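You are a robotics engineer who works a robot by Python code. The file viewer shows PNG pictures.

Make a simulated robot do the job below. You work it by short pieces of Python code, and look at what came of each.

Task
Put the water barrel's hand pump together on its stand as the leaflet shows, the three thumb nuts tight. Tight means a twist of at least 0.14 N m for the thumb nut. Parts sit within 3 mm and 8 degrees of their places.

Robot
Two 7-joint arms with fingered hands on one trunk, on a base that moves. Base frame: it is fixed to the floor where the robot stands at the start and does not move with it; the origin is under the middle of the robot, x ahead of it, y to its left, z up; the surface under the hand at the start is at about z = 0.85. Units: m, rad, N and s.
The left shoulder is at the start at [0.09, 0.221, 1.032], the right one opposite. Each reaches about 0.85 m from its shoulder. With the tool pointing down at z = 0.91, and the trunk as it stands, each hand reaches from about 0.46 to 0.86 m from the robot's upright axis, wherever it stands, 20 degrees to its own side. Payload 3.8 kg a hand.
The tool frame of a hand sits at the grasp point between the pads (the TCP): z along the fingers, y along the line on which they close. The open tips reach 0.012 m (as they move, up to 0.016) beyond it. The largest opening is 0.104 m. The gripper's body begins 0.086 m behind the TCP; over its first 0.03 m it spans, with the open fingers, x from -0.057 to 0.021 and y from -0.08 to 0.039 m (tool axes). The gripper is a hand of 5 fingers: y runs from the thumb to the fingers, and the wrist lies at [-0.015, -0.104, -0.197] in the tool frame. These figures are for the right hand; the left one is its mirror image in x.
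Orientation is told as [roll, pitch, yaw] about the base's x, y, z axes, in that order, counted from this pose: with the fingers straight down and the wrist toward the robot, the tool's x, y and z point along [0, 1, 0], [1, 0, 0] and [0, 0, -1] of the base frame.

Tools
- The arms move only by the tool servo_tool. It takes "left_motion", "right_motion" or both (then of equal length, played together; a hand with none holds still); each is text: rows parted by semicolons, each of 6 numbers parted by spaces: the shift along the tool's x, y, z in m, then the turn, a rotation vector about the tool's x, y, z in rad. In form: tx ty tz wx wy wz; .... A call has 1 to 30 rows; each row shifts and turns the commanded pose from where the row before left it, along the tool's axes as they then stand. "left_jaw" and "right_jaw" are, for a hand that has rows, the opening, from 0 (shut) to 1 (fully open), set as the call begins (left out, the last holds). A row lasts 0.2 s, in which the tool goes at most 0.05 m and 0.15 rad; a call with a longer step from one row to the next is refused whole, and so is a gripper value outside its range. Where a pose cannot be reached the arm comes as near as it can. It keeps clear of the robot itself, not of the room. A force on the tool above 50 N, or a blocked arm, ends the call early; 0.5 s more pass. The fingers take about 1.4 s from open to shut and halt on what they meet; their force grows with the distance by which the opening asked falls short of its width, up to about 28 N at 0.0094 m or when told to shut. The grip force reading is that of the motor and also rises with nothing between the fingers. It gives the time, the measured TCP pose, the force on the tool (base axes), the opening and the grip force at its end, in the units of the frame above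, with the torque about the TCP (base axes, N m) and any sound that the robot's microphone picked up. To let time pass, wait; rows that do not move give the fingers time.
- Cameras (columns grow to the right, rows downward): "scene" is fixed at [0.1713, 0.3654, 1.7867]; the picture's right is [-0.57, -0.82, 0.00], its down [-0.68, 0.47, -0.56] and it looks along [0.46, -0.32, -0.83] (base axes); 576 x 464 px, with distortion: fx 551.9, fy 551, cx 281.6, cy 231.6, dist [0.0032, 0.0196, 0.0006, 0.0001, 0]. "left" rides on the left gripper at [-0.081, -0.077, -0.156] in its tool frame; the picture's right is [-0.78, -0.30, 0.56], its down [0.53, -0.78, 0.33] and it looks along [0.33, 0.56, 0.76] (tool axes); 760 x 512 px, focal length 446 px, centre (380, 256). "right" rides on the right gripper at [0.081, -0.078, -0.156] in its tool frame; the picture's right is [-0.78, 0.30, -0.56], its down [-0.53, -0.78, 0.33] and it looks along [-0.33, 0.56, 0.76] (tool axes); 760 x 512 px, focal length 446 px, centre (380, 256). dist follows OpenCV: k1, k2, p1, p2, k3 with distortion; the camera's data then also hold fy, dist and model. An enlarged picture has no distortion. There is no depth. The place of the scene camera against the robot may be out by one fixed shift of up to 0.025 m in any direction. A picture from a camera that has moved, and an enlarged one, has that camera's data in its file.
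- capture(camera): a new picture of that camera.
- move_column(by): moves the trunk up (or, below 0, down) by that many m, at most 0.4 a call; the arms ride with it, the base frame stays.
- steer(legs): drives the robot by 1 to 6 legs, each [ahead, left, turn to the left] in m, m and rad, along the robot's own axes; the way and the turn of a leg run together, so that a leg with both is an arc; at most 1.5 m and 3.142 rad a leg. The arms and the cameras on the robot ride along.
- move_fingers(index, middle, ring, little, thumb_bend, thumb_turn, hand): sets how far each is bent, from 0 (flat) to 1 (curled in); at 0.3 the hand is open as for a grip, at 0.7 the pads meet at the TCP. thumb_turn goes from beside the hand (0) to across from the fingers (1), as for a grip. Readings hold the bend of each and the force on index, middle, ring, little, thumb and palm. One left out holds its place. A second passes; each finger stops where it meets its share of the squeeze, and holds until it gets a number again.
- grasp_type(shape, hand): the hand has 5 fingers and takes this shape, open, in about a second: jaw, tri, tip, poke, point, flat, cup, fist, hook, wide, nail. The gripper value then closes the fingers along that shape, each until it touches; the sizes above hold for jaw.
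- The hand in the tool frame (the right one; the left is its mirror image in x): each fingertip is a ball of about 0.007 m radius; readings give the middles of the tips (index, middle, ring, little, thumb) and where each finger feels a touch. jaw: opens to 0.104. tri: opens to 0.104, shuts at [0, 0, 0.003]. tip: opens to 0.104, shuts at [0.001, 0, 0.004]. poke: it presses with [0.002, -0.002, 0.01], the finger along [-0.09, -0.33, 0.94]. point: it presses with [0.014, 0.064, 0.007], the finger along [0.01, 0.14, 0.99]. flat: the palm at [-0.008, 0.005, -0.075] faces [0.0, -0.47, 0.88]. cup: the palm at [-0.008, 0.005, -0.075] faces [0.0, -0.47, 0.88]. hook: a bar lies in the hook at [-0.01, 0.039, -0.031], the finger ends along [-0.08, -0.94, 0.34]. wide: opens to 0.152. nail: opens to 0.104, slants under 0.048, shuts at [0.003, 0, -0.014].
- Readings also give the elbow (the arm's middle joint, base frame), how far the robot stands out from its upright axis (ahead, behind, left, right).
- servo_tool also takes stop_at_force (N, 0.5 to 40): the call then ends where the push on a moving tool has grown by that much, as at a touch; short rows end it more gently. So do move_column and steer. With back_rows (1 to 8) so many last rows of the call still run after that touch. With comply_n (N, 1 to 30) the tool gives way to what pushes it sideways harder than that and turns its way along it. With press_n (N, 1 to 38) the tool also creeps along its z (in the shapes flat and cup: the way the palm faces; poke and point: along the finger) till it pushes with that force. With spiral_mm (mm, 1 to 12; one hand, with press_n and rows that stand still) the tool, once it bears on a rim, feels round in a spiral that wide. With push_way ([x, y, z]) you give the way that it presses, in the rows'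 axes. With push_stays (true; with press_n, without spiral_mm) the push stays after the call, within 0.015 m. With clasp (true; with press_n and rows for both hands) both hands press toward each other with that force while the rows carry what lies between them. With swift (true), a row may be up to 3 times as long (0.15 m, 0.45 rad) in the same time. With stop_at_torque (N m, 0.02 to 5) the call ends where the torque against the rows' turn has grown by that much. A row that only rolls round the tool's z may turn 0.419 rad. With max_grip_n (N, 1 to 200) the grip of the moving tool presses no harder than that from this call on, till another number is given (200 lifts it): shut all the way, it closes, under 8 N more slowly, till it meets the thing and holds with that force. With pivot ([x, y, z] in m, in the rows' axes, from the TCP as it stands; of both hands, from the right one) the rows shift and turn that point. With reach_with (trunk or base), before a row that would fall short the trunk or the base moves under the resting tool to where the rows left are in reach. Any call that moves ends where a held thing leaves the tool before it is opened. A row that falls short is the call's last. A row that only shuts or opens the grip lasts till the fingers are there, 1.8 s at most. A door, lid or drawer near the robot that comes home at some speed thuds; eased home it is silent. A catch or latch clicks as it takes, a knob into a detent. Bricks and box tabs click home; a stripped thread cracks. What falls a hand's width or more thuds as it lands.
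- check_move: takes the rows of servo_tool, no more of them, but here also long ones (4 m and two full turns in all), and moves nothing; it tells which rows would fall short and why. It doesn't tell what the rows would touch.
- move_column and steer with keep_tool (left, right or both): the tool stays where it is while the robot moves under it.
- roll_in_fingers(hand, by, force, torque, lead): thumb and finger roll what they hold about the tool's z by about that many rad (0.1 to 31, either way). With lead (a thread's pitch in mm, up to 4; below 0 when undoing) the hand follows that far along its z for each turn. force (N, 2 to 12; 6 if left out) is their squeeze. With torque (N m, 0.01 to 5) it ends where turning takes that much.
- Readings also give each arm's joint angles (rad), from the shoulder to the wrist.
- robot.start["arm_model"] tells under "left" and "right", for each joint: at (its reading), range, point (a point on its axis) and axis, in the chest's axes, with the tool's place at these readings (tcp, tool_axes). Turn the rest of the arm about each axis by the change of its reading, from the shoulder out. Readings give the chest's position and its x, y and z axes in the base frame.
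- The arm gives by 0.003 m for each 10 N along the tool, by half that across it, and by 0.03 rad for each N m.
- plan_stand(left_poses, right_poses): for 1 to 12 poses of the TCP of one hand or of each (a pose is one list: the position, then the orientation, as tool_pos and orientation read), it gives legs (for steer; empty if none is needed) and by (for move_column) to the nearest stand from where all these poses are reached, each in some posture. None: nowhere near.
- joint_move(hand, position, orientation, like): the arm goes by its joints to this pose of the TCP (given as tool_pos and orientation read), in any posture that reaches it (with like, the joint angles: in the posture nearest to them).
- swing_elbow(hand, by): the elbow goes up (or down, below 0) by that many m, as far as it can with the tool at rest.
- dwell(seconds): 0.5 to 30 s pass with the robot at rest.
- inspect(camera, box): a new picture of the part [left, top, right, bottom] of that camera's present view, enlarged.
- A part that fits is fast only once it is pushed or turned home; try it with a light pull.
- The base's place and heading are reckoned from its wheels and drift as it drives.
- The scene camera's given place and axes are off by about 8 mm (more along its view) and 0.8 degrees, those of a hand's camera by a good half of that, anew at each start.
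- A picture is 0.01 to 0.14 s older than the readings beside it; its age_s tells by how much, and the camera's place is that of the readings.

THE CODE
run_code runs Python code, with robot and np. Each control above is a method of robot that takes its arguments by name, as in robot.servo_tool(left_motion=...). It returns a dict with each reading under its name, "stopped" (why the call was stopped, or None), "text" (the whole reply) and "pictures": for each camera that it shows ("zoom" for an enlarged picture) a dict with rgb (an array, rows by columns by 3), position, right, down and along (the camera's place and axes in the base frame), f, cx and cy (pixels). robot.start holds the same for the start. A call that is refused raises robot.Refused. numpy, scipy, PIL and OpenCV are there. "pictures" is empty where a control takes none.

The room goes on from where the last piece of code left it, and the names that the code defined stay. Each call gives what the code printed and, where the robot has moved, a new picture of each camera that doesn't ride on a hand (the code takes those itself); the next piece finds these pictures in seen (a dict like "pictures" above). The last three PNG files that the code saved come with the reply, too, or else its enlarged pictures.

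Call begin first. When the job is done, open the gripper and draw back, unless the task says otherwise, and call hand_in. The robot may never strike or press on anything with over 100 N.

Request:
begin()

```text
The code runs in /workdir/runs/start0.
time_s: 0.0
left_tool_pos: [0.3941, 0.2748, 1.1024]
left_orientation: [0.001, -0.001, 0.0]
left_force: [0.5, -0.5, 0.4]
left_torque: [-0.02, -0.03, -0.01]
left_width: 0.1039
left_finger_force: 0.1
left_shape: jaw
left_bend: [0.3, 0.3, 0.3, 0.3, 0.3, 0.97]
left_finger forces: [0.1, 0.0, 0.0, 0.0, 0.0, 0.0]
left_fingertips: [[-0.0061, 0.0578, 0.0037], [0.011, 0.0595, 0.0039], [0.028, 0.0609, 0.0001], [0.0426, 0.0566, -0.0195], [0.0003, -0.059, 0.0023]]
left_joint angles: [1.85, 1.239, -0.546, 2.178, 1.632, -2.011, 0.848]
left_elbow: [0.2003, 0.4914, 1.0591]
right_tool_pos: [0.4754, -0.1447, 1.2007]
right_orientation: [-0.001, 0.0, 0.001]
right_force: [0.7, -0.6, -0.4]
right_torque: [0.05, 0.0, 0.03]
right_width: 0.1035
right_finger_force: 0.1
right_shape: jaw
right_bend: [0.3, 0.3, 0.3, 0.3, 0.3, 0.97]
right_finger forces: [0.1, 0.0, 0.0, 0.0, 0.0, 0.0]
right_fingertips: [[0.0058, 0.0569, 0.0025], [-0.0114, 0.0589, 0.0041], [-0.0281, 0.0598, -0.0006], [-0.043, 0.0565, -0.019], [0.0001, -0.0588, 0.0016]]
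right_joint angles: [2.386, 0.672, -1.063, 1.649, -1.635, 2.011, -2.203]
right_elbow: [0.2935, -0.3841, 1.1671]
trunk travel left (down, up): [-0.125, 0.331]
robot x, y, heading: [0.0044, -0.0003, 0.002]
stands out: [0.552, 0.316, 0.569, 0.461]
chest position: [0.0515, 0.001, 1.0432]
chest axes: [[0.9593, 0.0, -0.2825], [0.0, 1.0, 0.0], [0.2825, 0.0, 0.9593]]
at 0 s; pictures: scene
```

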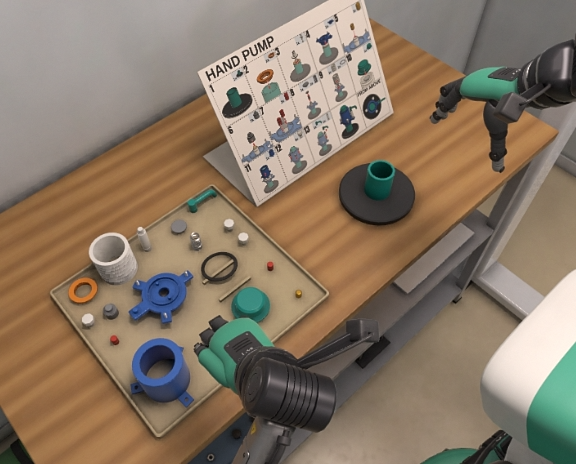

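```python
import numpy as np, cv2
from PIL import Image
print(robot.start.keys())
print(robot.start['arm_model'])
r=robot.inspect(camera='scene',box=[190,0,410,210])
print(r['text'])
Image.fromarray(r['pictures']['zoom']['rgb']).save('a.png')
r=robot.inspect(camera='scene',box=[40,170,340,440])
Image.fromarray(r['pictures']['zoom']['rgb']).save('b.png')
print(r['pictures']['zoom']['rgb'].shape)
```

```text
dict_keys(['stopped', 'text', 'time_s', 'left_tool_pos', 'left_orientation', 'left_force', 'left_torque', 'left_width', 'left_finger_force', 'left_shape', 'left_bend', 'left_finger forces', 'left_fingertips', 'left_joint angles', 'left_elbow', 'right_tool_pos', 'right_orientation', 'right_force', 'right_torque', 'right_width', 'right_finger_force', 'right_shape', 'right_bend', 'right_finger forces', 'right_fingertips', 'right_joint angles', 'right_elbow', 'trunk travel left (down, up)', 'robot x, y, heading', 'stands out', 'chest position', 'chest axes', 'pictures', 'arm_model'])
{'left': {'at': [1.85022, 1.23971, -0.54646, 2.17835, 1.63206, -2.0101, 0.84771], 'range': [[-1.15192, 2.96706], [-0.40143, 2.56563], [-2.56563, 2.56563], [0.03491, 2.51327], [-2.86234, 2.86234], [-2.00713, 2.00713], [-3.00197, 3.00197]], 'point': [[0.0396, 0.152, 0.0002], [0.0396, 0.2211, 0.0002], [0.067, 0.3039, 0.0081], [0.1378, 0.4922, 0.0547], [0.1511, 0.4411, 0.1501], [0.1546, 0.2898, 0.3139], [0.1988, 0.2898, 0.2811]], 'axis': [[0.0, -1.0, 0.0], [-0.2761, 0.0, 0.9611], [-0.3124, -0.9457, -0.0898], [0.9201, -0.2777, -0.2764], [-0.0159, 0.6785, -0.7344], [-0.447, -0.6618, -0.6018], [-0.8027, -0.0001, 0.5964]], 'slides': [False, False, False, False, False, False, False], 'tcp': [0.3105, 0.2748, 0.1542], 'tool_axes': [[-0.0001, 1.0, -0.0001], [0.9594, 0.0001, 0.2822], [0.2822, 0.0, -0.9594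]]}, 'right': {'at': [2.38569, 0.6716, -1.06308, 1.64864, -1.63555, 2.00992, -2.20261], 'range': [[-1.15192, 2.96706], [-0.40143, 2.56563], [-2.56563, 2.56563], [0.03491, 2.51327], [-2.86234, 2.86234], [-2.00713, 2.00713], [-3.00197, 3.00197]], 'point': [[0.0396, -0.1521, 0.0002], [0.0396, -0.2211, 0.0002], [0.0867, -0.2757, 0.0501], [0.197, -0.3826, 0.1881], [0.2105, -0.3228, 0.2782], [0.2054, -0.1599, 0.4305], [0.2495, -0.1599, 0.3977]], 'axis': [[0.0, -1.0, 0.0], [0.7278, 0.0, -0.6858], [0.5368, -0.6223, 0.5697], [-0.8435, -0.3806, 0.3791], [-0.0228, 0.7303, 0.6827], [-0.481, 0.5906, -0.6479], [0.8029, 0.0001, -0.596]], 'slides': [False, False, False, False, False, False, False], 'tcp': [0.3613, -0.1448, 0.2708], 'tool_axes': [[-0.0001, 1.0, 0.0], [0.9593, 0.0, 0.2826], [0.2826, 0.0001, -0.9593]]}}
2.19 times; it has an f, cx and cy of its own
(461, 576, 3)
at 0 s; pictures: a.png, b.png
```

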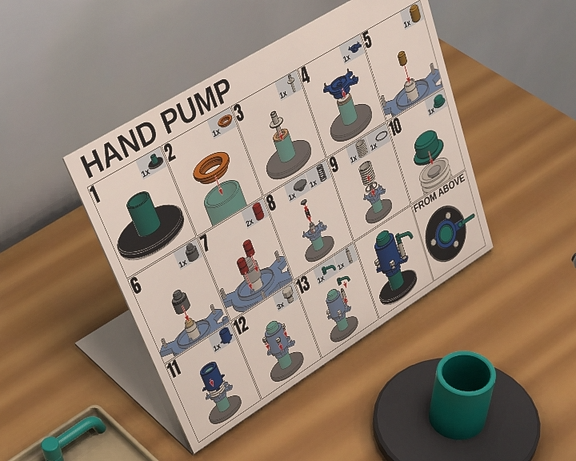

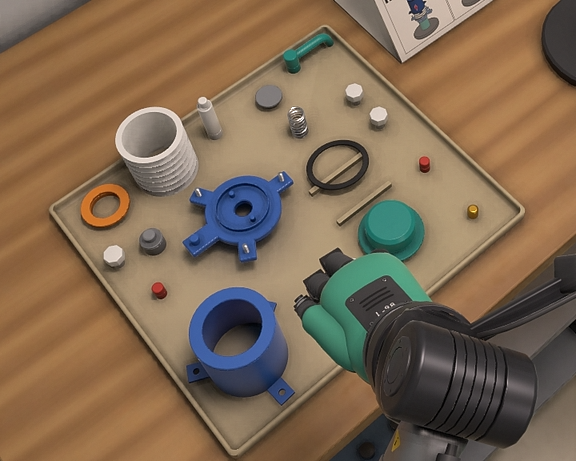

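```python
def zoom(cam,box,name=None):
    r=robot.inspect(camera=cam,box=[int(b) for b in box])
    p=r['pictures']['zoom']
    if name: Image.fromarray(p['rgb']).save(name)
    return p
zoom('scene',[210,40,310,125],'a.png')
zoom('scene',[280,0,380,85],'b.png')
zoom('scene',[225,95,325,180],'c.png')
```

```text
at 0 s; pictures: a.png, b.png, c.png
```

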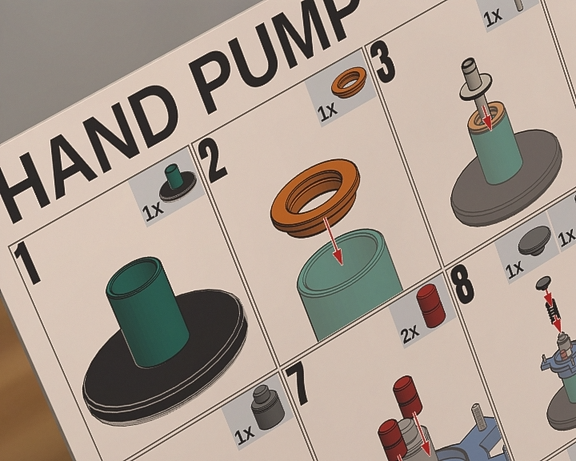

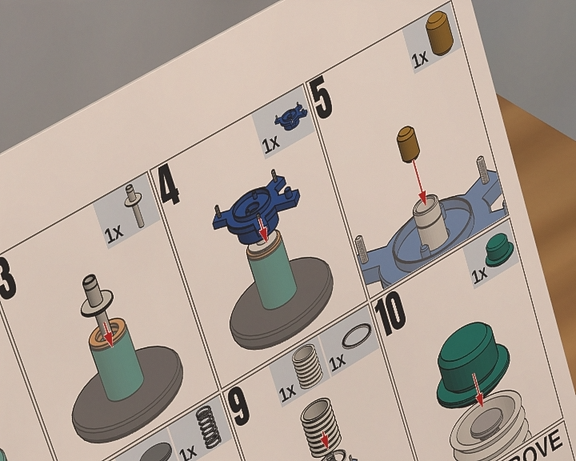

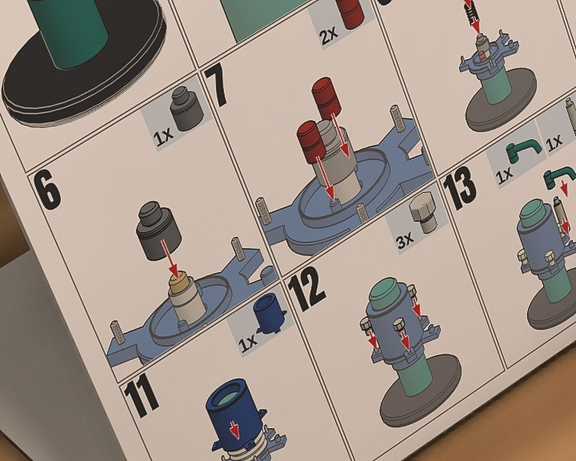

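```python
zoom('scene',[275,50,365,135],'a.png')
zoom('scene',[310,70,400,155],'b.png')
zoom('scene',[245,120,335,205],'c.png')
```

```text
at 0 s; pictures: a.png, b.png, c.png
```

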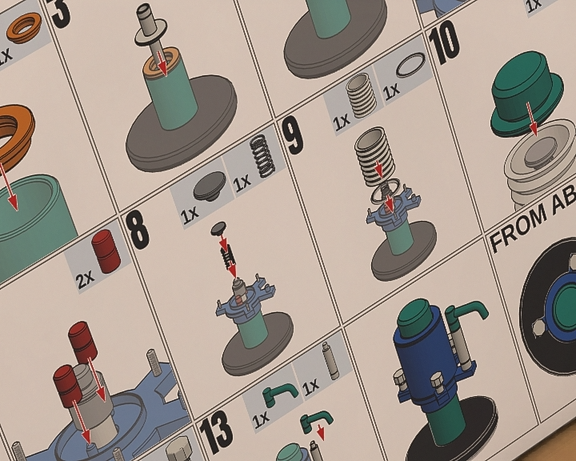

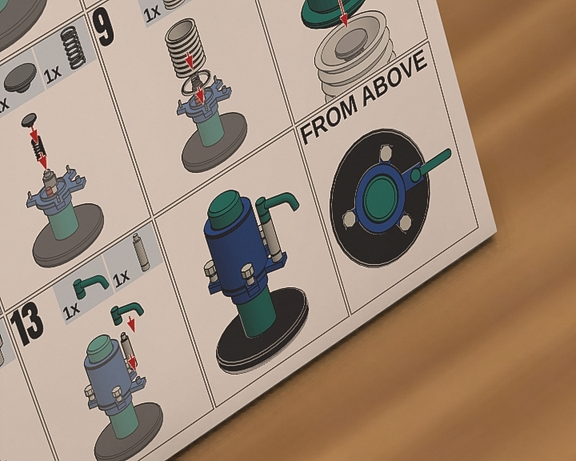

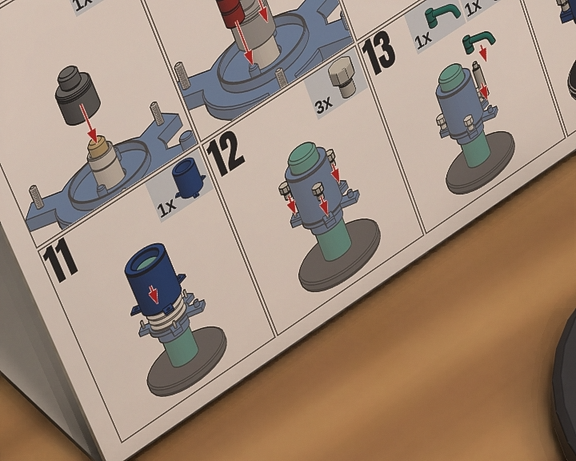

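```python
def cap(cam,name=None):
    r=robot.capture(camera=cam)
    p=r['pictures'][cam]
    if name: Image.fromarray(p['rgb']).save(name)
    return p
pl=cap('left','a.png');pr=cap('right','b.png')
print({k:v for k,v in pl.items() if k!='rgb'})
print({k:v for k,v in pr.items() if k!='rgb'})
print({k:v for k,v in robot.start['pictures']['scene'].items() if k!='rgb'})
```

```text
{'position': array([0.3152, 0.1946, 1.2591]), 'right': array([-0.2955, -0.7766, -0.5563]), 'down': array([-0.7771,  0.5342, -0.3329]), 'along': array([ 0.5557,  0.3339, -0.7613]), 'f': 446.1, 'cx': 380.0, 'cy': 256.0, 'age_s': 0.033}
{'position': array([ 0.3999, -0.0622,  1.3582]), 'right': array([ 0.2959, -0.7763,  0.5567]), 'down': array([-0.7769, -0.5347, -0.3325]), 'along': array([ 0.5558, -0.3341, -0.7613]), 'f': 446.1, 'cx': 380.0, 'cy': 256.0, 'age_s': 0.026}
{'position': array([0.1713, 0.3654, 1.7867]), 'right': array([-0.5701, -0.8215,  0.    ]), 'down': array([-0.6796,  0.4716, -0.5619]), 'along': array([ 0.4616, -0.3203, -0.8272]), 'f': 551.9, 'cx': 281.6, 'cy': 231.6, 'fy': 551.0, 'dist': array([0.0032, 0.0196, 0.0006, 0.0001, 0.    ]), 'model': 'radial', 'age_s': 0.078}
at 0 s; pictures: a.png, b.png
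```

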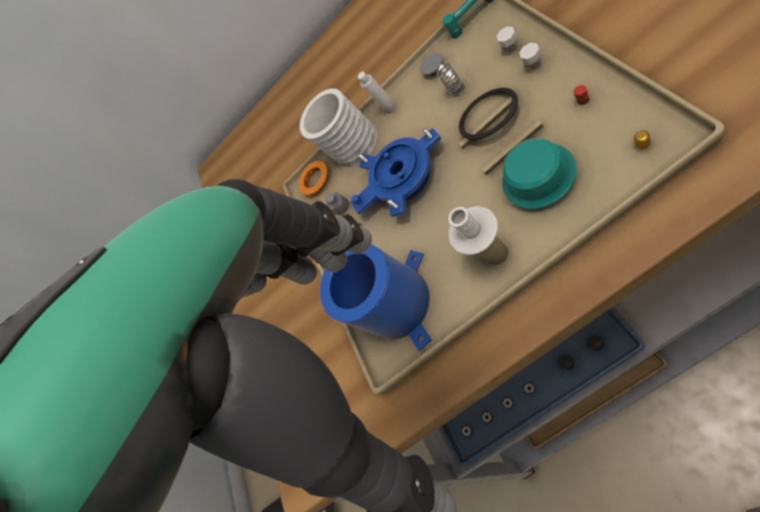

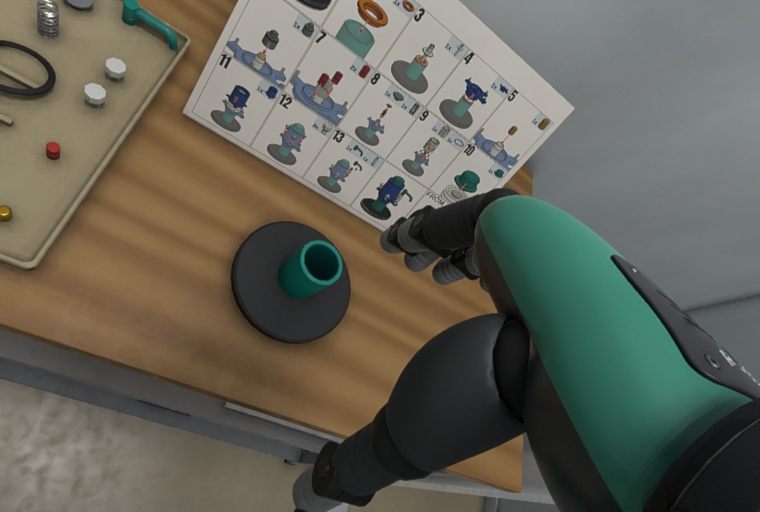

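```python
zoom('left',[400,180,560,290],'a.png')
zoom('left',[280,70,460,220],'b.png')
zoom('left',[410,0,660,170],'c.png')
```

```text
at 0 s; pictures: a.png, b.png, c.png
```

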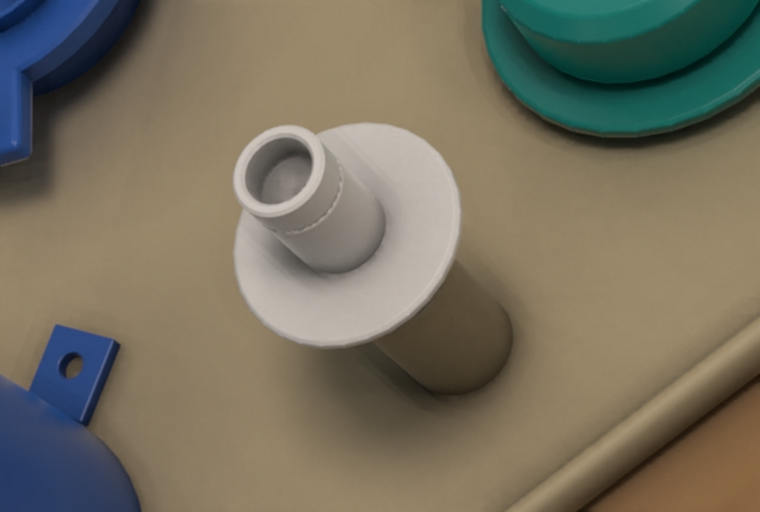

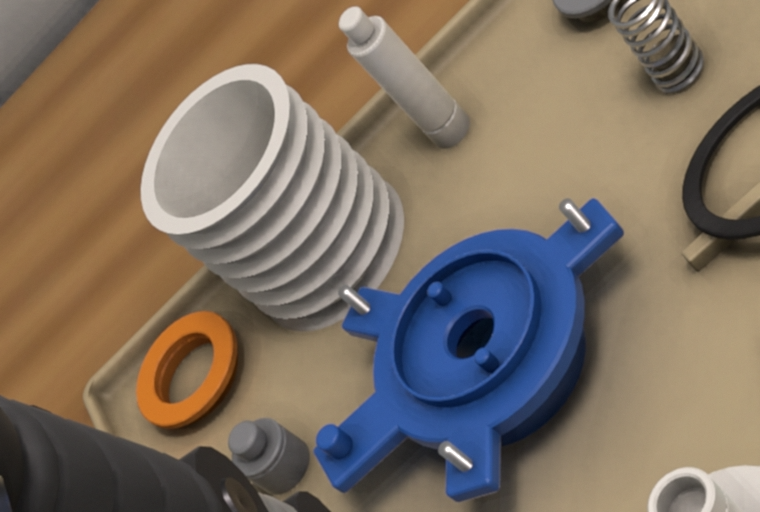

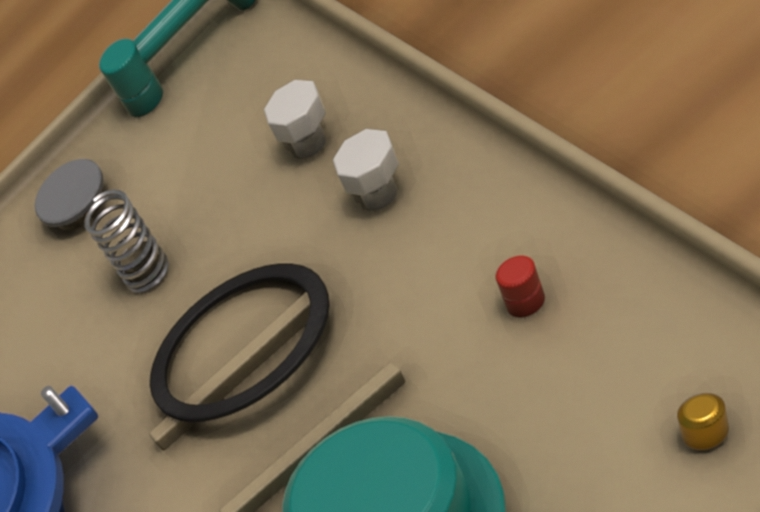

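```python
zoom('scene',[55,220,165,355],'a.png')
zoom('scene',[120,255,210,335],'b.png')
zoom('scene',[160,180,270,300],'c.png')
```

```text
at 0 s; pictures: a.png, b.png, c.png
```

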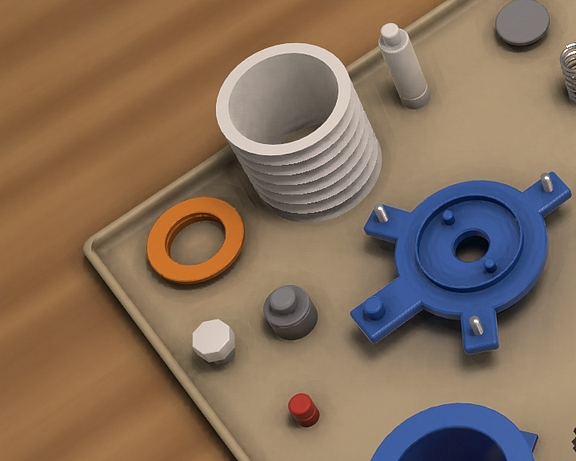

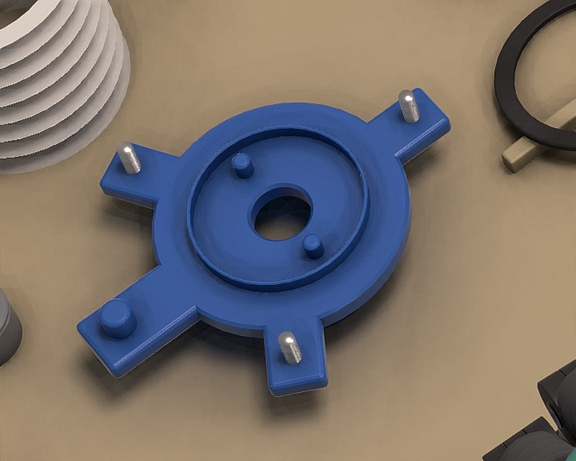

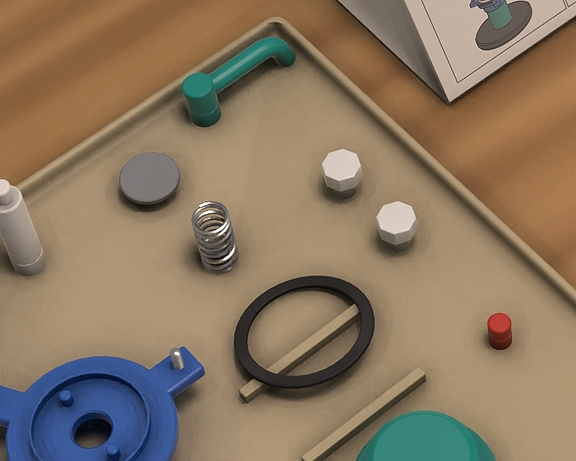

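```python
import time, datetime, os, pickle
print(os.getcwd())
from scipy.spatial.transform import Rotation as Rot
np.set_printoptions(precision=4,suppress=True,linewidth=160)
R0=np.array([[0,1,0],[1,0,0],[0,0,-1.]]).T
def rpy2R(o): return Rot.from_euler('xyz',o).as_matrix()@R0
def R2rpy(R): return Rot.from_matrix(R@R0.T).as_euler('xyz')
S={'last':robot.start}
def camR(p): return np.array([p['right'],p['down'],p['along']]).T
def ray(p,uv):
    uv=np.array(uv,float)
    if 'dist' in p and p['dist'] is not None:
        K=np.array([[p['f'],0,p['cx']],[0,p.get('fy',p['f']),p['cy']],[0,0,1]])
        n=cv2.undistortPoints(uv.reshape(1,1,2),K,np.array(p['dist'])).ravel()
    else:
        n=np.array([(uv[0]-p['cx'])/p['f'],(uv[1]-p['cy'])/p.get('fy',p['f'])])
    d=camR(p)@np.array([n[0],n[1],1.]); return np.array(p['position']),d/np.linalg.norm(d)
def onz(p,uv,z):
    o,d=ray(p,uv); return o+d*(z-o[2])/d[2]
def tri(obs):
    A=np.zeros((3,3));b=np.zeros(3);rs=[]
    for p,uv in obs:
        o,d=ray(p,uv);M=np.eye(3)-np.outer(d,d);A+=M;b+=M@o;rs.append((o,M))
    X=np.linalg.solve(A,b)
    return X,[round(float(np.linalg.norm(M@(X-o))*1000),2) for o,M in rs]
ps=robot.start['pictures']['scene']
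print('stand top',tri([(ps,(380,169)),(pr,(320,262))]))
print('brass',tri([(ps,(298,293)),(pl,(642,138)),(pr,(5,212))]))
print('red',tri([(ps,(270,265)),(pl,(581,92)),(pr,(53,148))]))
print('base',tri([(ps,(164,290)),(pl,(398,167))]))
print('orange',tri([(ps,(83,290)),(pl,(313,178))]))
print('housing top',tri([(ps,(157,360)),(pl,(354,285))]))
for n,uv in dict(c1=(213,185),c2=(328,293),c3=(159,437),c4=(51,293),lf1=(257,206),lf2=(395,114),lf3=(204,158)).items(): print(n,onz(ps,uv,0.85))
```

```text
/workdir/runs/start0
stand top (array([ 0.6101, -0.1597,  1.0146]), [3.01, 3.01])
brass (array([0.5448, 0.0828, 0.8841]), [13.16, 14.03, 6.93])
red (array([0.6205, 0.093 , 0.8887]), [13.12, 14.27, 6.08])
base (array([0.6608, 0.2809, 0.9181]), [12.8, 12.8])
orange (array([0.7553, 0.3974, 0.8999]), [11.47, 11.47])
housing top (array([0.5245, 0.3484, 0.9772]), [11.63, 11.63])
c1 [0.8801 0.0553 0.85  ]
c2 [0.5271 0.0108 0.85  ]
c3 [0.4743 0.3992 0.85  ]
c4 [0.8282 0.4443 0.85  ]
lf1 [0.7777 0.0081 0.85  ]
lf2 [ 0.8196 -0.4156  0.85  ]
lf3 [0.9591 0.0319 0.85  ]
at 0 s; pictures: none, as the robot has not moved
```

```python
lib=r'''
import numpy as np, cv2, pickle, time
from PIL import Image
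from scipy.spatial.transform import Rotation as Rot
def st(): return S['last']
def upd(r):
    if 'left_tool_pos' in r or 'right_tool_pos' in r:
        d=dict(S['last']); d.update({k:v for k,v in r.items() if k!='pictures'}); S['last']=d
    return r
def pose(h):
    r=st(); return np.array(r[h+'_tool_pos'],float), rpy2R(r[h+'_orientation'])
def rows_between(p0,Ra,p1,Rb,step=0.03,rstep=0.1,n=None):
    rv=Rot.from_matrix(Ra.T@Rb).as_rotvec()
    if n is None: n=max(1,int(np.ceil(np.linalg.norm(p1-p0)/step-1e-9)),int(np.ceil(np.linalg.norm(rv)/rstep-1e-9)))
    rows=[];R=Ra.copy();dR=Rot.from_rotvec(rv/n).as_matrix()
    for i in range(n):
        rows.append(np.r_[R.T@((p1-p0)/n),rv/n]);R=R@dR
    return rows
def fmt(rows): return '; '.join(' '.join('%.6f'%v for v in r) for r in rows)
def brief(h,r=None):
    r=r or st()
    return '%s pos %s rpy %s F %s T %s w %.4f grip %.1f ff %s stop=%s'%(h,np.array(r[h+'_tool_pos']),np.array(r[h+'_orientation']),r[h+'_force'],r[h+'_torque'],r[h+'_width'],r[h+'_finger_force'],r.get(h+'_finger forces'),r.get('stopped'))
def servo(h,rows,jaw=None,**kw):
    a={h+'_motion':fmt(rows)}
    if jaw is not None: a[h+'_jaw']=float(jaw)
    a.update(kw)
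    return upd(robot.servo_tool(**a))
def asR(o):
    o=np.array(o,float)
    return o if o.shape==(3,3) else rpy2R(o)
def goto(h,p,o=None,step=0.03,rstep=0.1,jaw=None,fix=1,verbose=False,**kw):
    p=np.array(p,float);p0,Ra=pose(h);Rb=Ra if o is None else asR(o)
    rows=rows_between(p0,Ra,p,Rb,step,rstep)
    for i in range(0,len(rows),30):
        r=servo(h,rows[i:i+30],jaw=jaw,**kw)
        if r['stopped']: print('STOP',r['stopped']); print(brief(h)); return r
    for k in range(fix):
        p0,Ra=pose(h)
        e=np.linalg.norm(p-p0);er=np.linalg.norm(Rot.from_matrix(Ra.T@Rb).as_rotvec())
        if e>0.01 or er>0.05: print('FELL SHORT',e,er,r['text'][:300]);break
        if e<0.0003 and er<0.003: break
        r=servo(h,rows_between(p0,Ra,p,Rb,step,rstep),**kw)
    if verbose: print(brief(h))
    return r
def chk(h,wps):
    p0,Ra=pose(h);rows=[]
    for p,o in wps:
        p=np.array(p,float);Rb=asR(o);rows+=rows_between(p0,Ra,p,Rb,n=1);p0,Ra=p,Rb
    return robot.check_move(**{h+'_motion':fmt(rows)})['text']
'''
open('lib1.py','w').write(lib);exec(lib)
print(chk('left',[([0.50,0.27,1.10],[0,0,0]),([0.55,0.2,1.10],[0,0,-0.5]),([0.6,0.1,1.1],[0,0,-0.8]),([0.6,0.3,1.1],[0,0,0.4]),([0.75,0.4,0.9],[0,0,0.3]),([0.6,0.1,1.15],[0,0,-0.3]),([0.6,-0.15,1.1],[0,0,-0.7]),([0.6,-0.15,1.1],[0,0,-0.0])]))
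print(chk('right',[([0.55,-0.15,1.15],[0,0,0]),([0.6,-0.15,1.0],[0,0,0]),([0.6,0.1,1.1],[0,0,0.6]),([0.6,0.1,0.9],[0,0,0.6]),([0.66,0.28,0.92],[0,0,0.7]),([0.75,0.4,0.9],[0,0,0.7])]))
```

```text
left hand would fall short: row 8 (row 8: the arm would meet the other arm; short by 0.001 m and 0.524 rad; the last pose is in reach with the trunk moved by 0.1 m; with reach_with the robot looks for a place from which the rows are in reach)
left fingertips at the last pose, as now bent (base frame): [[0.657, -0.156, 1.098], [0.658, -0.139, 1.097], [0.659, -0.122, 1.101], [0.656, -0.107, 1.12], [0.54, -0.15, 1.099]]
right hand would fall short: row 5, 6 (row 5: joint 2 at its end (1 is at the shoulder); short by 0.05 m and 0.017 rad; no clear posture reaches the last pose from here; it does with the base 0.212 m ahead and 0.212 to the left; with reach_with the robot looks for a place from which the rows are in reach)
right fingertips at the last pose, as now bent (base frame): [[0.791, 0.442, 0.898], [0.803, 0.43, 0.897], [0.814, 0.417, 0.901], [0.822, 0.404, 0.92], [0.705, 0.362, 0.899]]
at 0 s; pictures: scene
```

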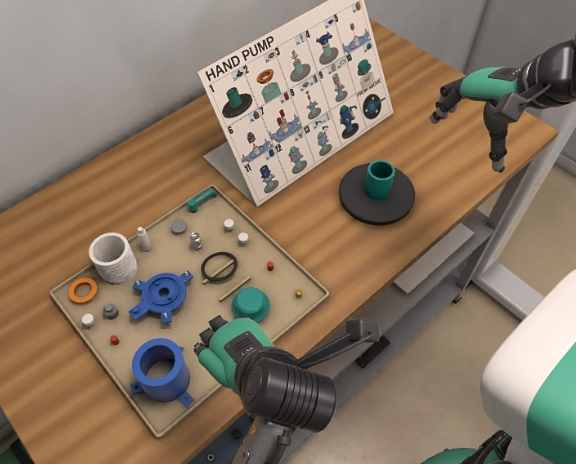

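```python
views=[]
def snap(h,name=None):
    r=robot.capture(camera=h);upd(r)
    p=dict(r['pictures'][h]);p['cam']=h
    if h!='scene': p['tp'],p['tR']=pose(h)
    if name: Image.fromarray(p['rgb']).save(name)
    return p
views.append(snap('left'));views.append(snap('right'));views.append(snap('scene'))
LP=[([0.47,0.22,1.13],[0,0,-0.3]),([0.55,0.22,1.12],[0,0,-0.7]),([0.56,0.15,1.14],[0.2,-0.25,-0.9]),([0.60,0.13,1.12],[-0.3,0.3,-0.2]),([0.62,0.12,1.11],[-0.1,0.2,0.4]),([0.66,0.30,1.11],[-0.3,0.4,-0.3]),([0.62,0.38,1.12],[0,0.1,-0.9]),([0.5,0.35,1.15],[0,-0.15,-0.5])]
print(chk('left',LP))
```

```text
left hand would fall short: row 6, 7 (row 6: the arm is stretched; short by 0.039 m and 0.14 rad; another posture of the arm reaches the last pose; with reach_with the robot looks for a place from which the rows are in reach)
left fingertips at the last pose, as now bent (base frame): [[0.547, 0.317, 1.156], [0.556, 0.331, 1.155], [0.565, 0.346, 1.16], [0.567, 0.362, 1.178], [0.448, 0.378, 1.14]]
at 0 s; pictures: scene
```

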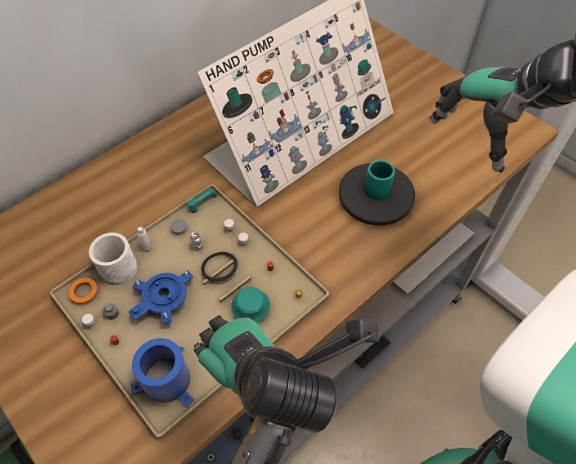

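```python
LP=[([0.47,0.22,1.13],[0,0,-0.3]),([0.55,0.22,1.12],[0,0,-0.7]),([0.56,0.15,1.14],[0.2,-0.25,-0.9]),([0.58,0.13,1.12],[-0.2,0.2,-0.2]),([0.60,0.14,1.11],[-0.1,0.1,0.4]),([0.62,0.28,1.10],[-0.2,0.15,-0.2]),([0.58,0.36,1.11],[0,0.0,-0.7]),([0.5,0.35,1.15],[0,-0.15,-0.5])]
print(chk('left',LP))
ims=[]
for p,o in LP:
    r=goto('left',p,o,fix=0,verbose=True)
    if r['stopped']: break
    robot.dwell(seconds=0.5)
    v=snap('left');views.append(v);ims.append(v['rgb'])
def mosaic(ims,cols,name,scale=1.0):
    ims=[cv2.resize(i,None,fx=scale,fy=scale,interpolation=cv2.INTER_AREA) if scale!=1 else i for i in ims]
    h=max(i.shape[0] for i in ims);w=max(i.shape[1] for i in ims);rows=(len(ims)+cols-1)//cols
    M=np.zeros((rows*h,cols*w,3),np.uint8)
    for k,i in enumerate(ims): M[k//cols*h:k//cols*h+i.shape[0],k%cols*w:k%cols*w+i.shape[1]]=i
    Image.fromarray(M).save(name)
mosaic(ims[:4],2,'a.png');mosaic(ims[4:],2,'b.png')
print(r['text'])
```

```text
every row is in reach
left fingertips at the last pose, as now bent (base frame): [[0.547, 0.317, 1.156], [0.556, 0.331, 1.156], [0.565, 0.346, 1.16], [0.567, 0.362, 1.178], [0.448, 0.378, 1.14]]
left pos [0.4687 0.2176 1.1298] rpy [-0.003  0.004 -0.299] F [-0.1, 0.2, 0.2] T [-0.01, 0.01, 0.01] w 0.1039 grip 0.0 ff [0.0, 0.1, 0.0, 0.0, 0.1, 0.0] stop=None
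left pos [0.5518 0.2231 1.1205] rpy [-0.002  0.    -0.7  ] F [-0.2, -1.1, 0.0] T [0.02, -0.03, -0.03] w 0.1039 grip 0.0 ff [0.0, 0.0, 0.0, 0.1, 0.1, 0.0] stop=None
left pos [0.5574 0.1502 1.1395] rpy [ 0.207 -0.255 -0.904] F [-0.1, -0.4, -0.6] T [0.04, -0.02, -0.01] w 0.1039 grip 0.1 ff [0.0, 0.1, 0.1, 0.0, 0.1, 0.1] stop=None
left pos [0.5815 0.1286 1.1205] rpy [-0.2    0.207 -0.197] F [0.0, -0.2, 0.2] T [0.01, -0.01, 0.02] w 0.1039 grip 0.1 ff [0.0, 0.1, 0.1, 0.0, 0.0, 0.1] stop=None
left pos [0.5992 0.141  1.1109] rpy [-0.106  0.096  0.396] F [-0.4, 0.6, 0.5] T [0.02, 0.02, 0.02] w 0.1039 grip 0.1 ff [0.0, 0.0, 0.0, 0.0, 0.1, 0.0] stop=None
left pos [0.6202 0.2758 1.1022] rpy [-0.2    0.152 -0.197] F [0.6, -0.2, -0.4] T [0.02, 0.01, -0.03] w 0.1039 grip 0.2 ff [0.0, 0.1, 0.1, 0.0, 0.0, 0.0] stop=None
left pos [0.582  0.3654 1.1076] rpy [ 0.001  0.005 -0.704] F [-0.1, 0.7, 0.4] T [-0.03, 0.01, -0.01] w 0.1039 grip 0.1 ff [0.1, 0.0, 0.1, 0.1, 0.0, 0.1] stop=None
left pos [0.4975 0.3492 1.1488] rpy [ 0.001 -0.152 -0.503] F [-0.1, 0.4, 0.4] T [-0.02, 0.01, 0.02] w 0.1039 grip 0.1 ff [0.0, 0.0, 0.0, 0.0, 0.0, 0.2] stop=None
time_s: 18.9
left_tool_pos: [0.4975, 0.3492, 1.1488]
left_orientation: [0.001, -0.152, -0.503]
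left_force: [-0.1, 0.4, 0.4]
left_torque: [-0.02, 0.01, 0.02]
left_width: 0.1039
left_finger_force: 0.1
left_shape: jaw
left_bend: [0.3, 0.3, 0.3, 0.3, 0.3, 0.97]
left_finger forces: [0.0, 0.0, 0.0, 0.0, 0.0, 0.2]
left_fingertips: [[-0.0061, 0.0578, 0.0037], [0.011, 0.0595, 0.0039], [0.028, 0.0609, 0.0001], [0.0426, 0.0566, -0.0195], [0.0003, -0.059, 0.0023]]
left_joint angles: [2.096, 1.274, -0.916, 1.634, 1.778, -1.646, -0.021]
left_elbow: [0.1897, 0.4923, 1.0738]
right_tool_pos: [0.4756, -0.1446, 1.2007]
right_orientation: [-0.001, 0.0, 0.001]
right_force: [0.2, -0.5, 0.6]
right_torque: [-0.04, -0.01, -0.01]
right_width: 0.1035
right_finger_force: 0.1
right_shape: jaw
right_bend: [0.3, 0.3, 0.3, 0.3, 0.3, 0.97]
right_finger forces: [0.0, 0.1, 0.0, 0.0, 0.0, 0.0]
right_fingertips: [[0.0058, 0.0569, 0.0025], [-0.0114, 0.0589, 0.0041], [-0.0281, 0.0598, -0.0006], [-0.043, 0.0565, -0.019], [0.0001, -0.0588, 0.0016]]
right_joint angles: [2.388, 0.668, -1.061, 1.646, -1.637, 2.012, -2.204]
right_elbow: [0.295, -0.3802, 1.167]
left joints allow a turn about the tool's z of: [1.047, -1.745]
trunk travel left (down, up): [-0.125, 0.331]
robot x, y, heading: [0.0044, -0.0003, 0.002]
stands out: [0.576, 0.316, 0.56, 0.46]
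chest position: [0.0523, 0.0009, 1.0423]
chest axes: [[0.9589, 0.0, -0.2837], [0.0, 1.0, -0.0001], [0.2837, 0.0001, 0.9589]]
at 19 s; pictures: scene, a.png, b.png
```

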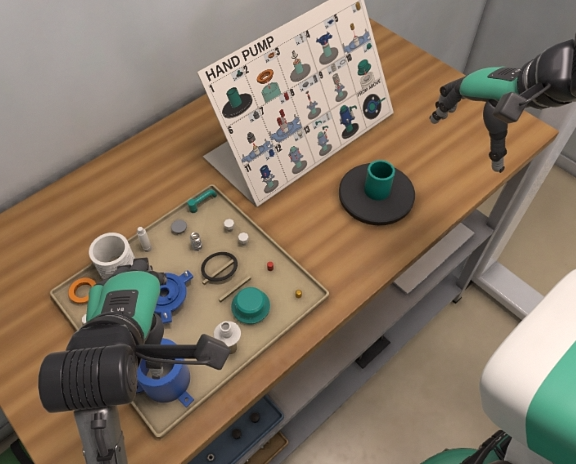

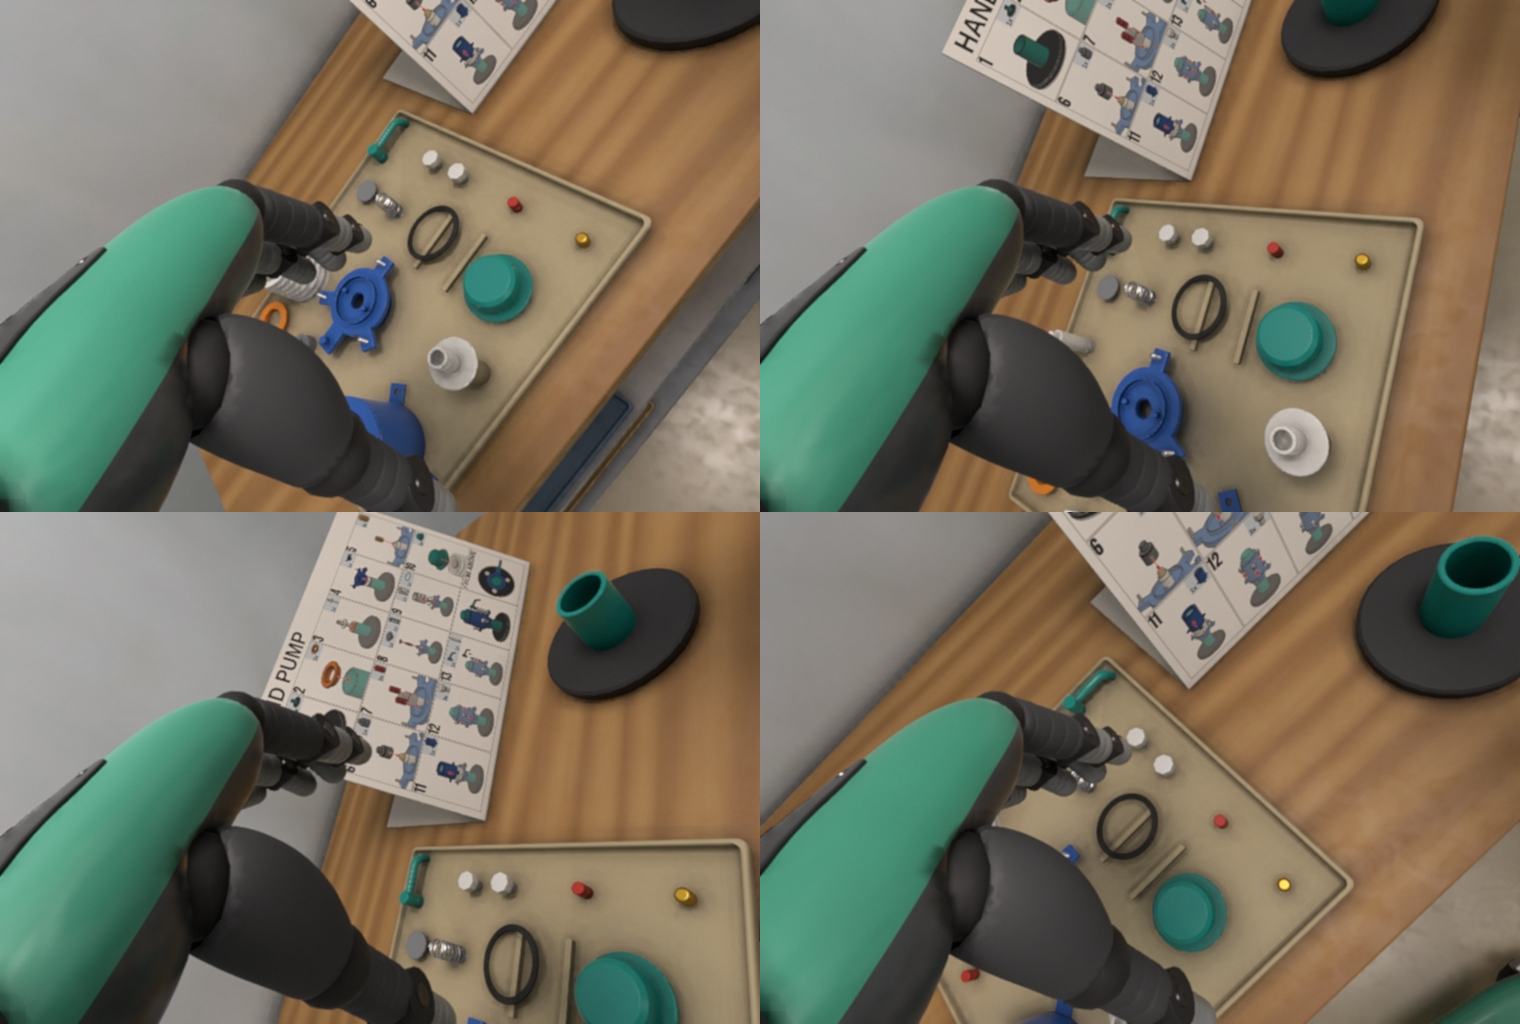

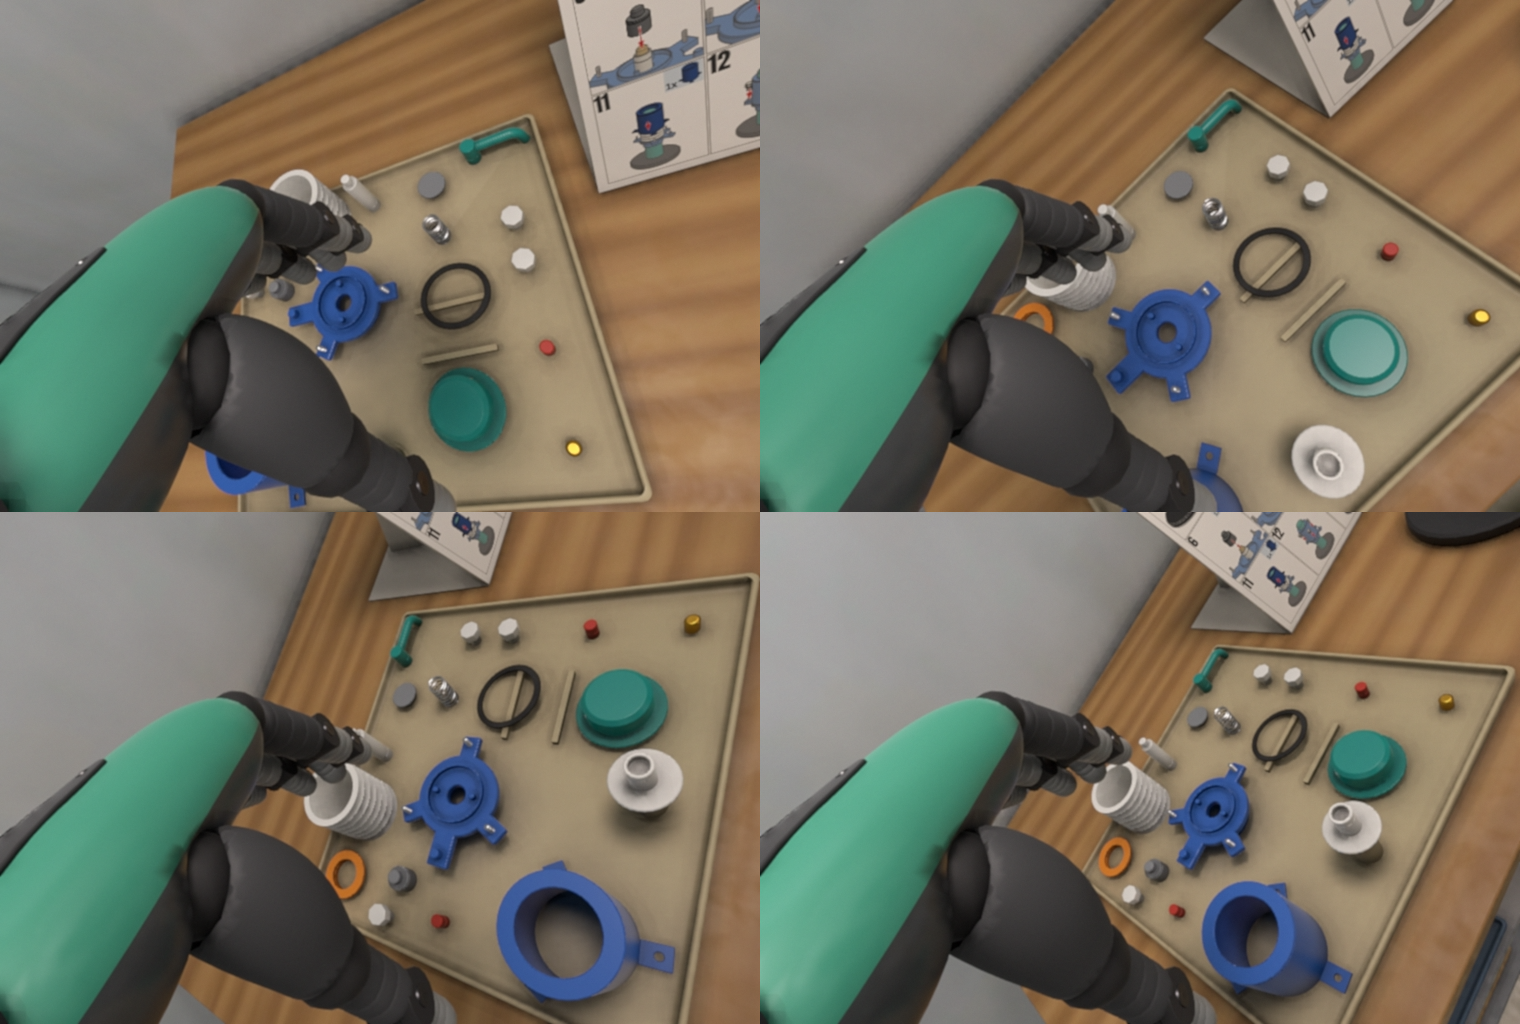

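```python
r=robot.capture(camera='right');print(r.keys(),r['text'])
RP=[([0.50,-0.15,1.18],[0,0,0.5]),([0.55,-0.08,1.16],[0,0,0.9]),([0.55,-0.22,1.15],[0.2,0.15,0.3]),([0.52,-0.3,1.15],[0,-0.1,0.6]),([0.55,0.0,1.14],[0.15,0.1,0.4]),([0.6,-0.2,1.14],[0,0,-0.3]),([0.6,-0.12,1.13],[-0.15,-0.3,0.4]),([0.50,-0.25,1.15],[0,0,0.2])]
t=chk('right',RP);print(t)
if t.startswith('every'):
  ims=[]
  for p,o in RP:
    r=goto('right',p,o,fix=0,verbose=True)
    if r['stopped']: break
    upd(robot.dwell(seconds=0.5))
    v=snap('right');views.append(v);ims.append(v['rgb'])
  mosaic(ims[:4],2,'a.png');mosaic(ims[4:],2,'b.png')
```

```text
dict_keys(['stopped', 'text', 'taken', 'pictures']) taken
right hand would fall short: row 2, 4 (row 2: joint 7 at its end (1 is at the shoulder); short by 0.016 m and 0.087 rad; another posture of the arm reaches the last pose; with reach_with the robot looks for a place from which the rows are in reach)
right fingertips at the last pose, as now bent (base frame): [[0.555, -0.233, 1.147], [0.56, -0.249, 1.146], [0.563, -0.266, 1.15], [0.564, -0.281, 1.169], [0.442, -0.262, 1.148]]
at 19 s; pictures: scene
```

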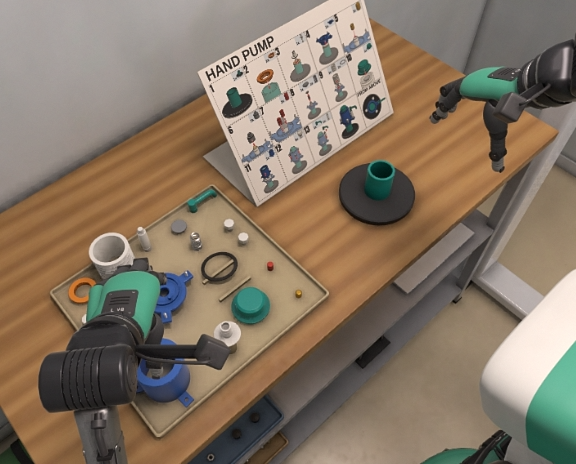

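```python
RP=[([0.50,-0.15,1.18],[0,0,0.4]),([0.55,-0.08,1.16],[0,0,0.7]),([0.55,-0.22,1.15],[0.2,0.15,0.3]),([0.52,-0.28,1.15],[0,-0.1,0.35]),([0.55,0.0,1.14],[0.15,0.1,0.4]),([0.6,-0.2,1.14],[0,0,-0.3]),([0.6,-0.12,1.13],[-0.15,-0.3,0.4]),([0.50,-0.25,1.15],[0,0,0.2])]
t=chk('right',RP);print(t)
if t.startswith('every'):
  ims=[]
  for p,o in RP:
    r=goto('right',p,o,fix=0,verbose=True)
    if r['stopped']: break
    upd(robot.dwell(seconds=0.5))
    v=snap('right');views.append(v);ims.append(v['rgb'])
  mosaic(ims[:4],2,'a.png');mosaic(ims[4:],2,'b.png')
```

```text
every row is in reach
right fingertips at the last pose, as now bent (base frame): [[0.555, -0.233, 1.147], [0.56, -0.249, 1.146], [0.563, -0.266, 1.15], [0.564, -0.281, 1.169], [0.442, -0.262, 1.148]]
right pos [ 0.5003 -0.1498  1.1807] rpy [-0.001 -0.002  0.398] F [-0.5, -0.4, -1.0] T [-0.02, 0.02, -0.02] w 0.1036 grip 0.1 ff [0.0, 0.0, 0.0, 0.0, 0.0, 0.1] stop=None
right pos [ 0.5512 -0.0812  1.1588] rpy [0.002 0.004 0.701] F [-0.2, 0.4, -0.4] T [0.01, -0.01, -0.01] w 0.1036 grip 0.0 ff [0.0, 0.0, 0.1, 0.1, 0.0, 0.0] stop=None
right pos [ 0.5515 -0.2206  1.1497] rpy [0.204 0.147 0.303] F [-0.6, -0.6, -0.1] T [-0.01, 0.0, 0.01] w 0.1036 grip 0.0 ff [0.1, 0.0, 0.1, 0.0, 0.0, 0.0] stop=None
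right pos [ 0.5172 -0.2788  1.1499] rpy [-0.002 -0.099  0.347] F [0.2, 0.6, 0.4] T [-0.03, -0.03, -0.01] w 0.1036 grip 0.0 ff [0.0, 0.1, 0.1, 0.0, 0.0, 0.0] stop=None
right pos [0.5489 0.0005 1.1404] rpy [0.146 0.1   0.401] F [0.2, -0.2, 0.1] T [0.0, -0.01, -0.01] w 0.1036 grip 0.0 ff [0.1, 0.0, 0.1, 0.0, 0.0, 0.1] stop=None
right pos [ 0.5998 -0.2024  1.1366] rpy [ 0.008  0.002 -0.3  ] F [0.3, 0.3, 0.1] T [0.02, -0.05, 0.02] w 0.1036 grip 0.0 ff [0.0, 0.1, 0.1, 0.0, 0.0, 0.1] stop=None
right pos [ 0.6028 -0.1178  1.1328] rpy [-0.155 -0.298  0.398] F [-0.6, 0.4, 0.6] T [0.05, -0.01, 0.05] w 0.1036 grip 0.1 ff [0.0, 0.0, 0.0, 0.1, 0.0, 0.0] stop=None
right pos [ 0.4968 -0.2527  1.1499] rpy [0.009 0.002 0.2  ] F [-1.0, 1.2, 0.2] T [0.01, -0.01, 0.04] w 0.1036 grip 0.0 ff [0.1, 0.0, 0.0, 0.1, 0.0, 0.0] stop=None
at 38 s; pictures: scene, a.png, b.png
```

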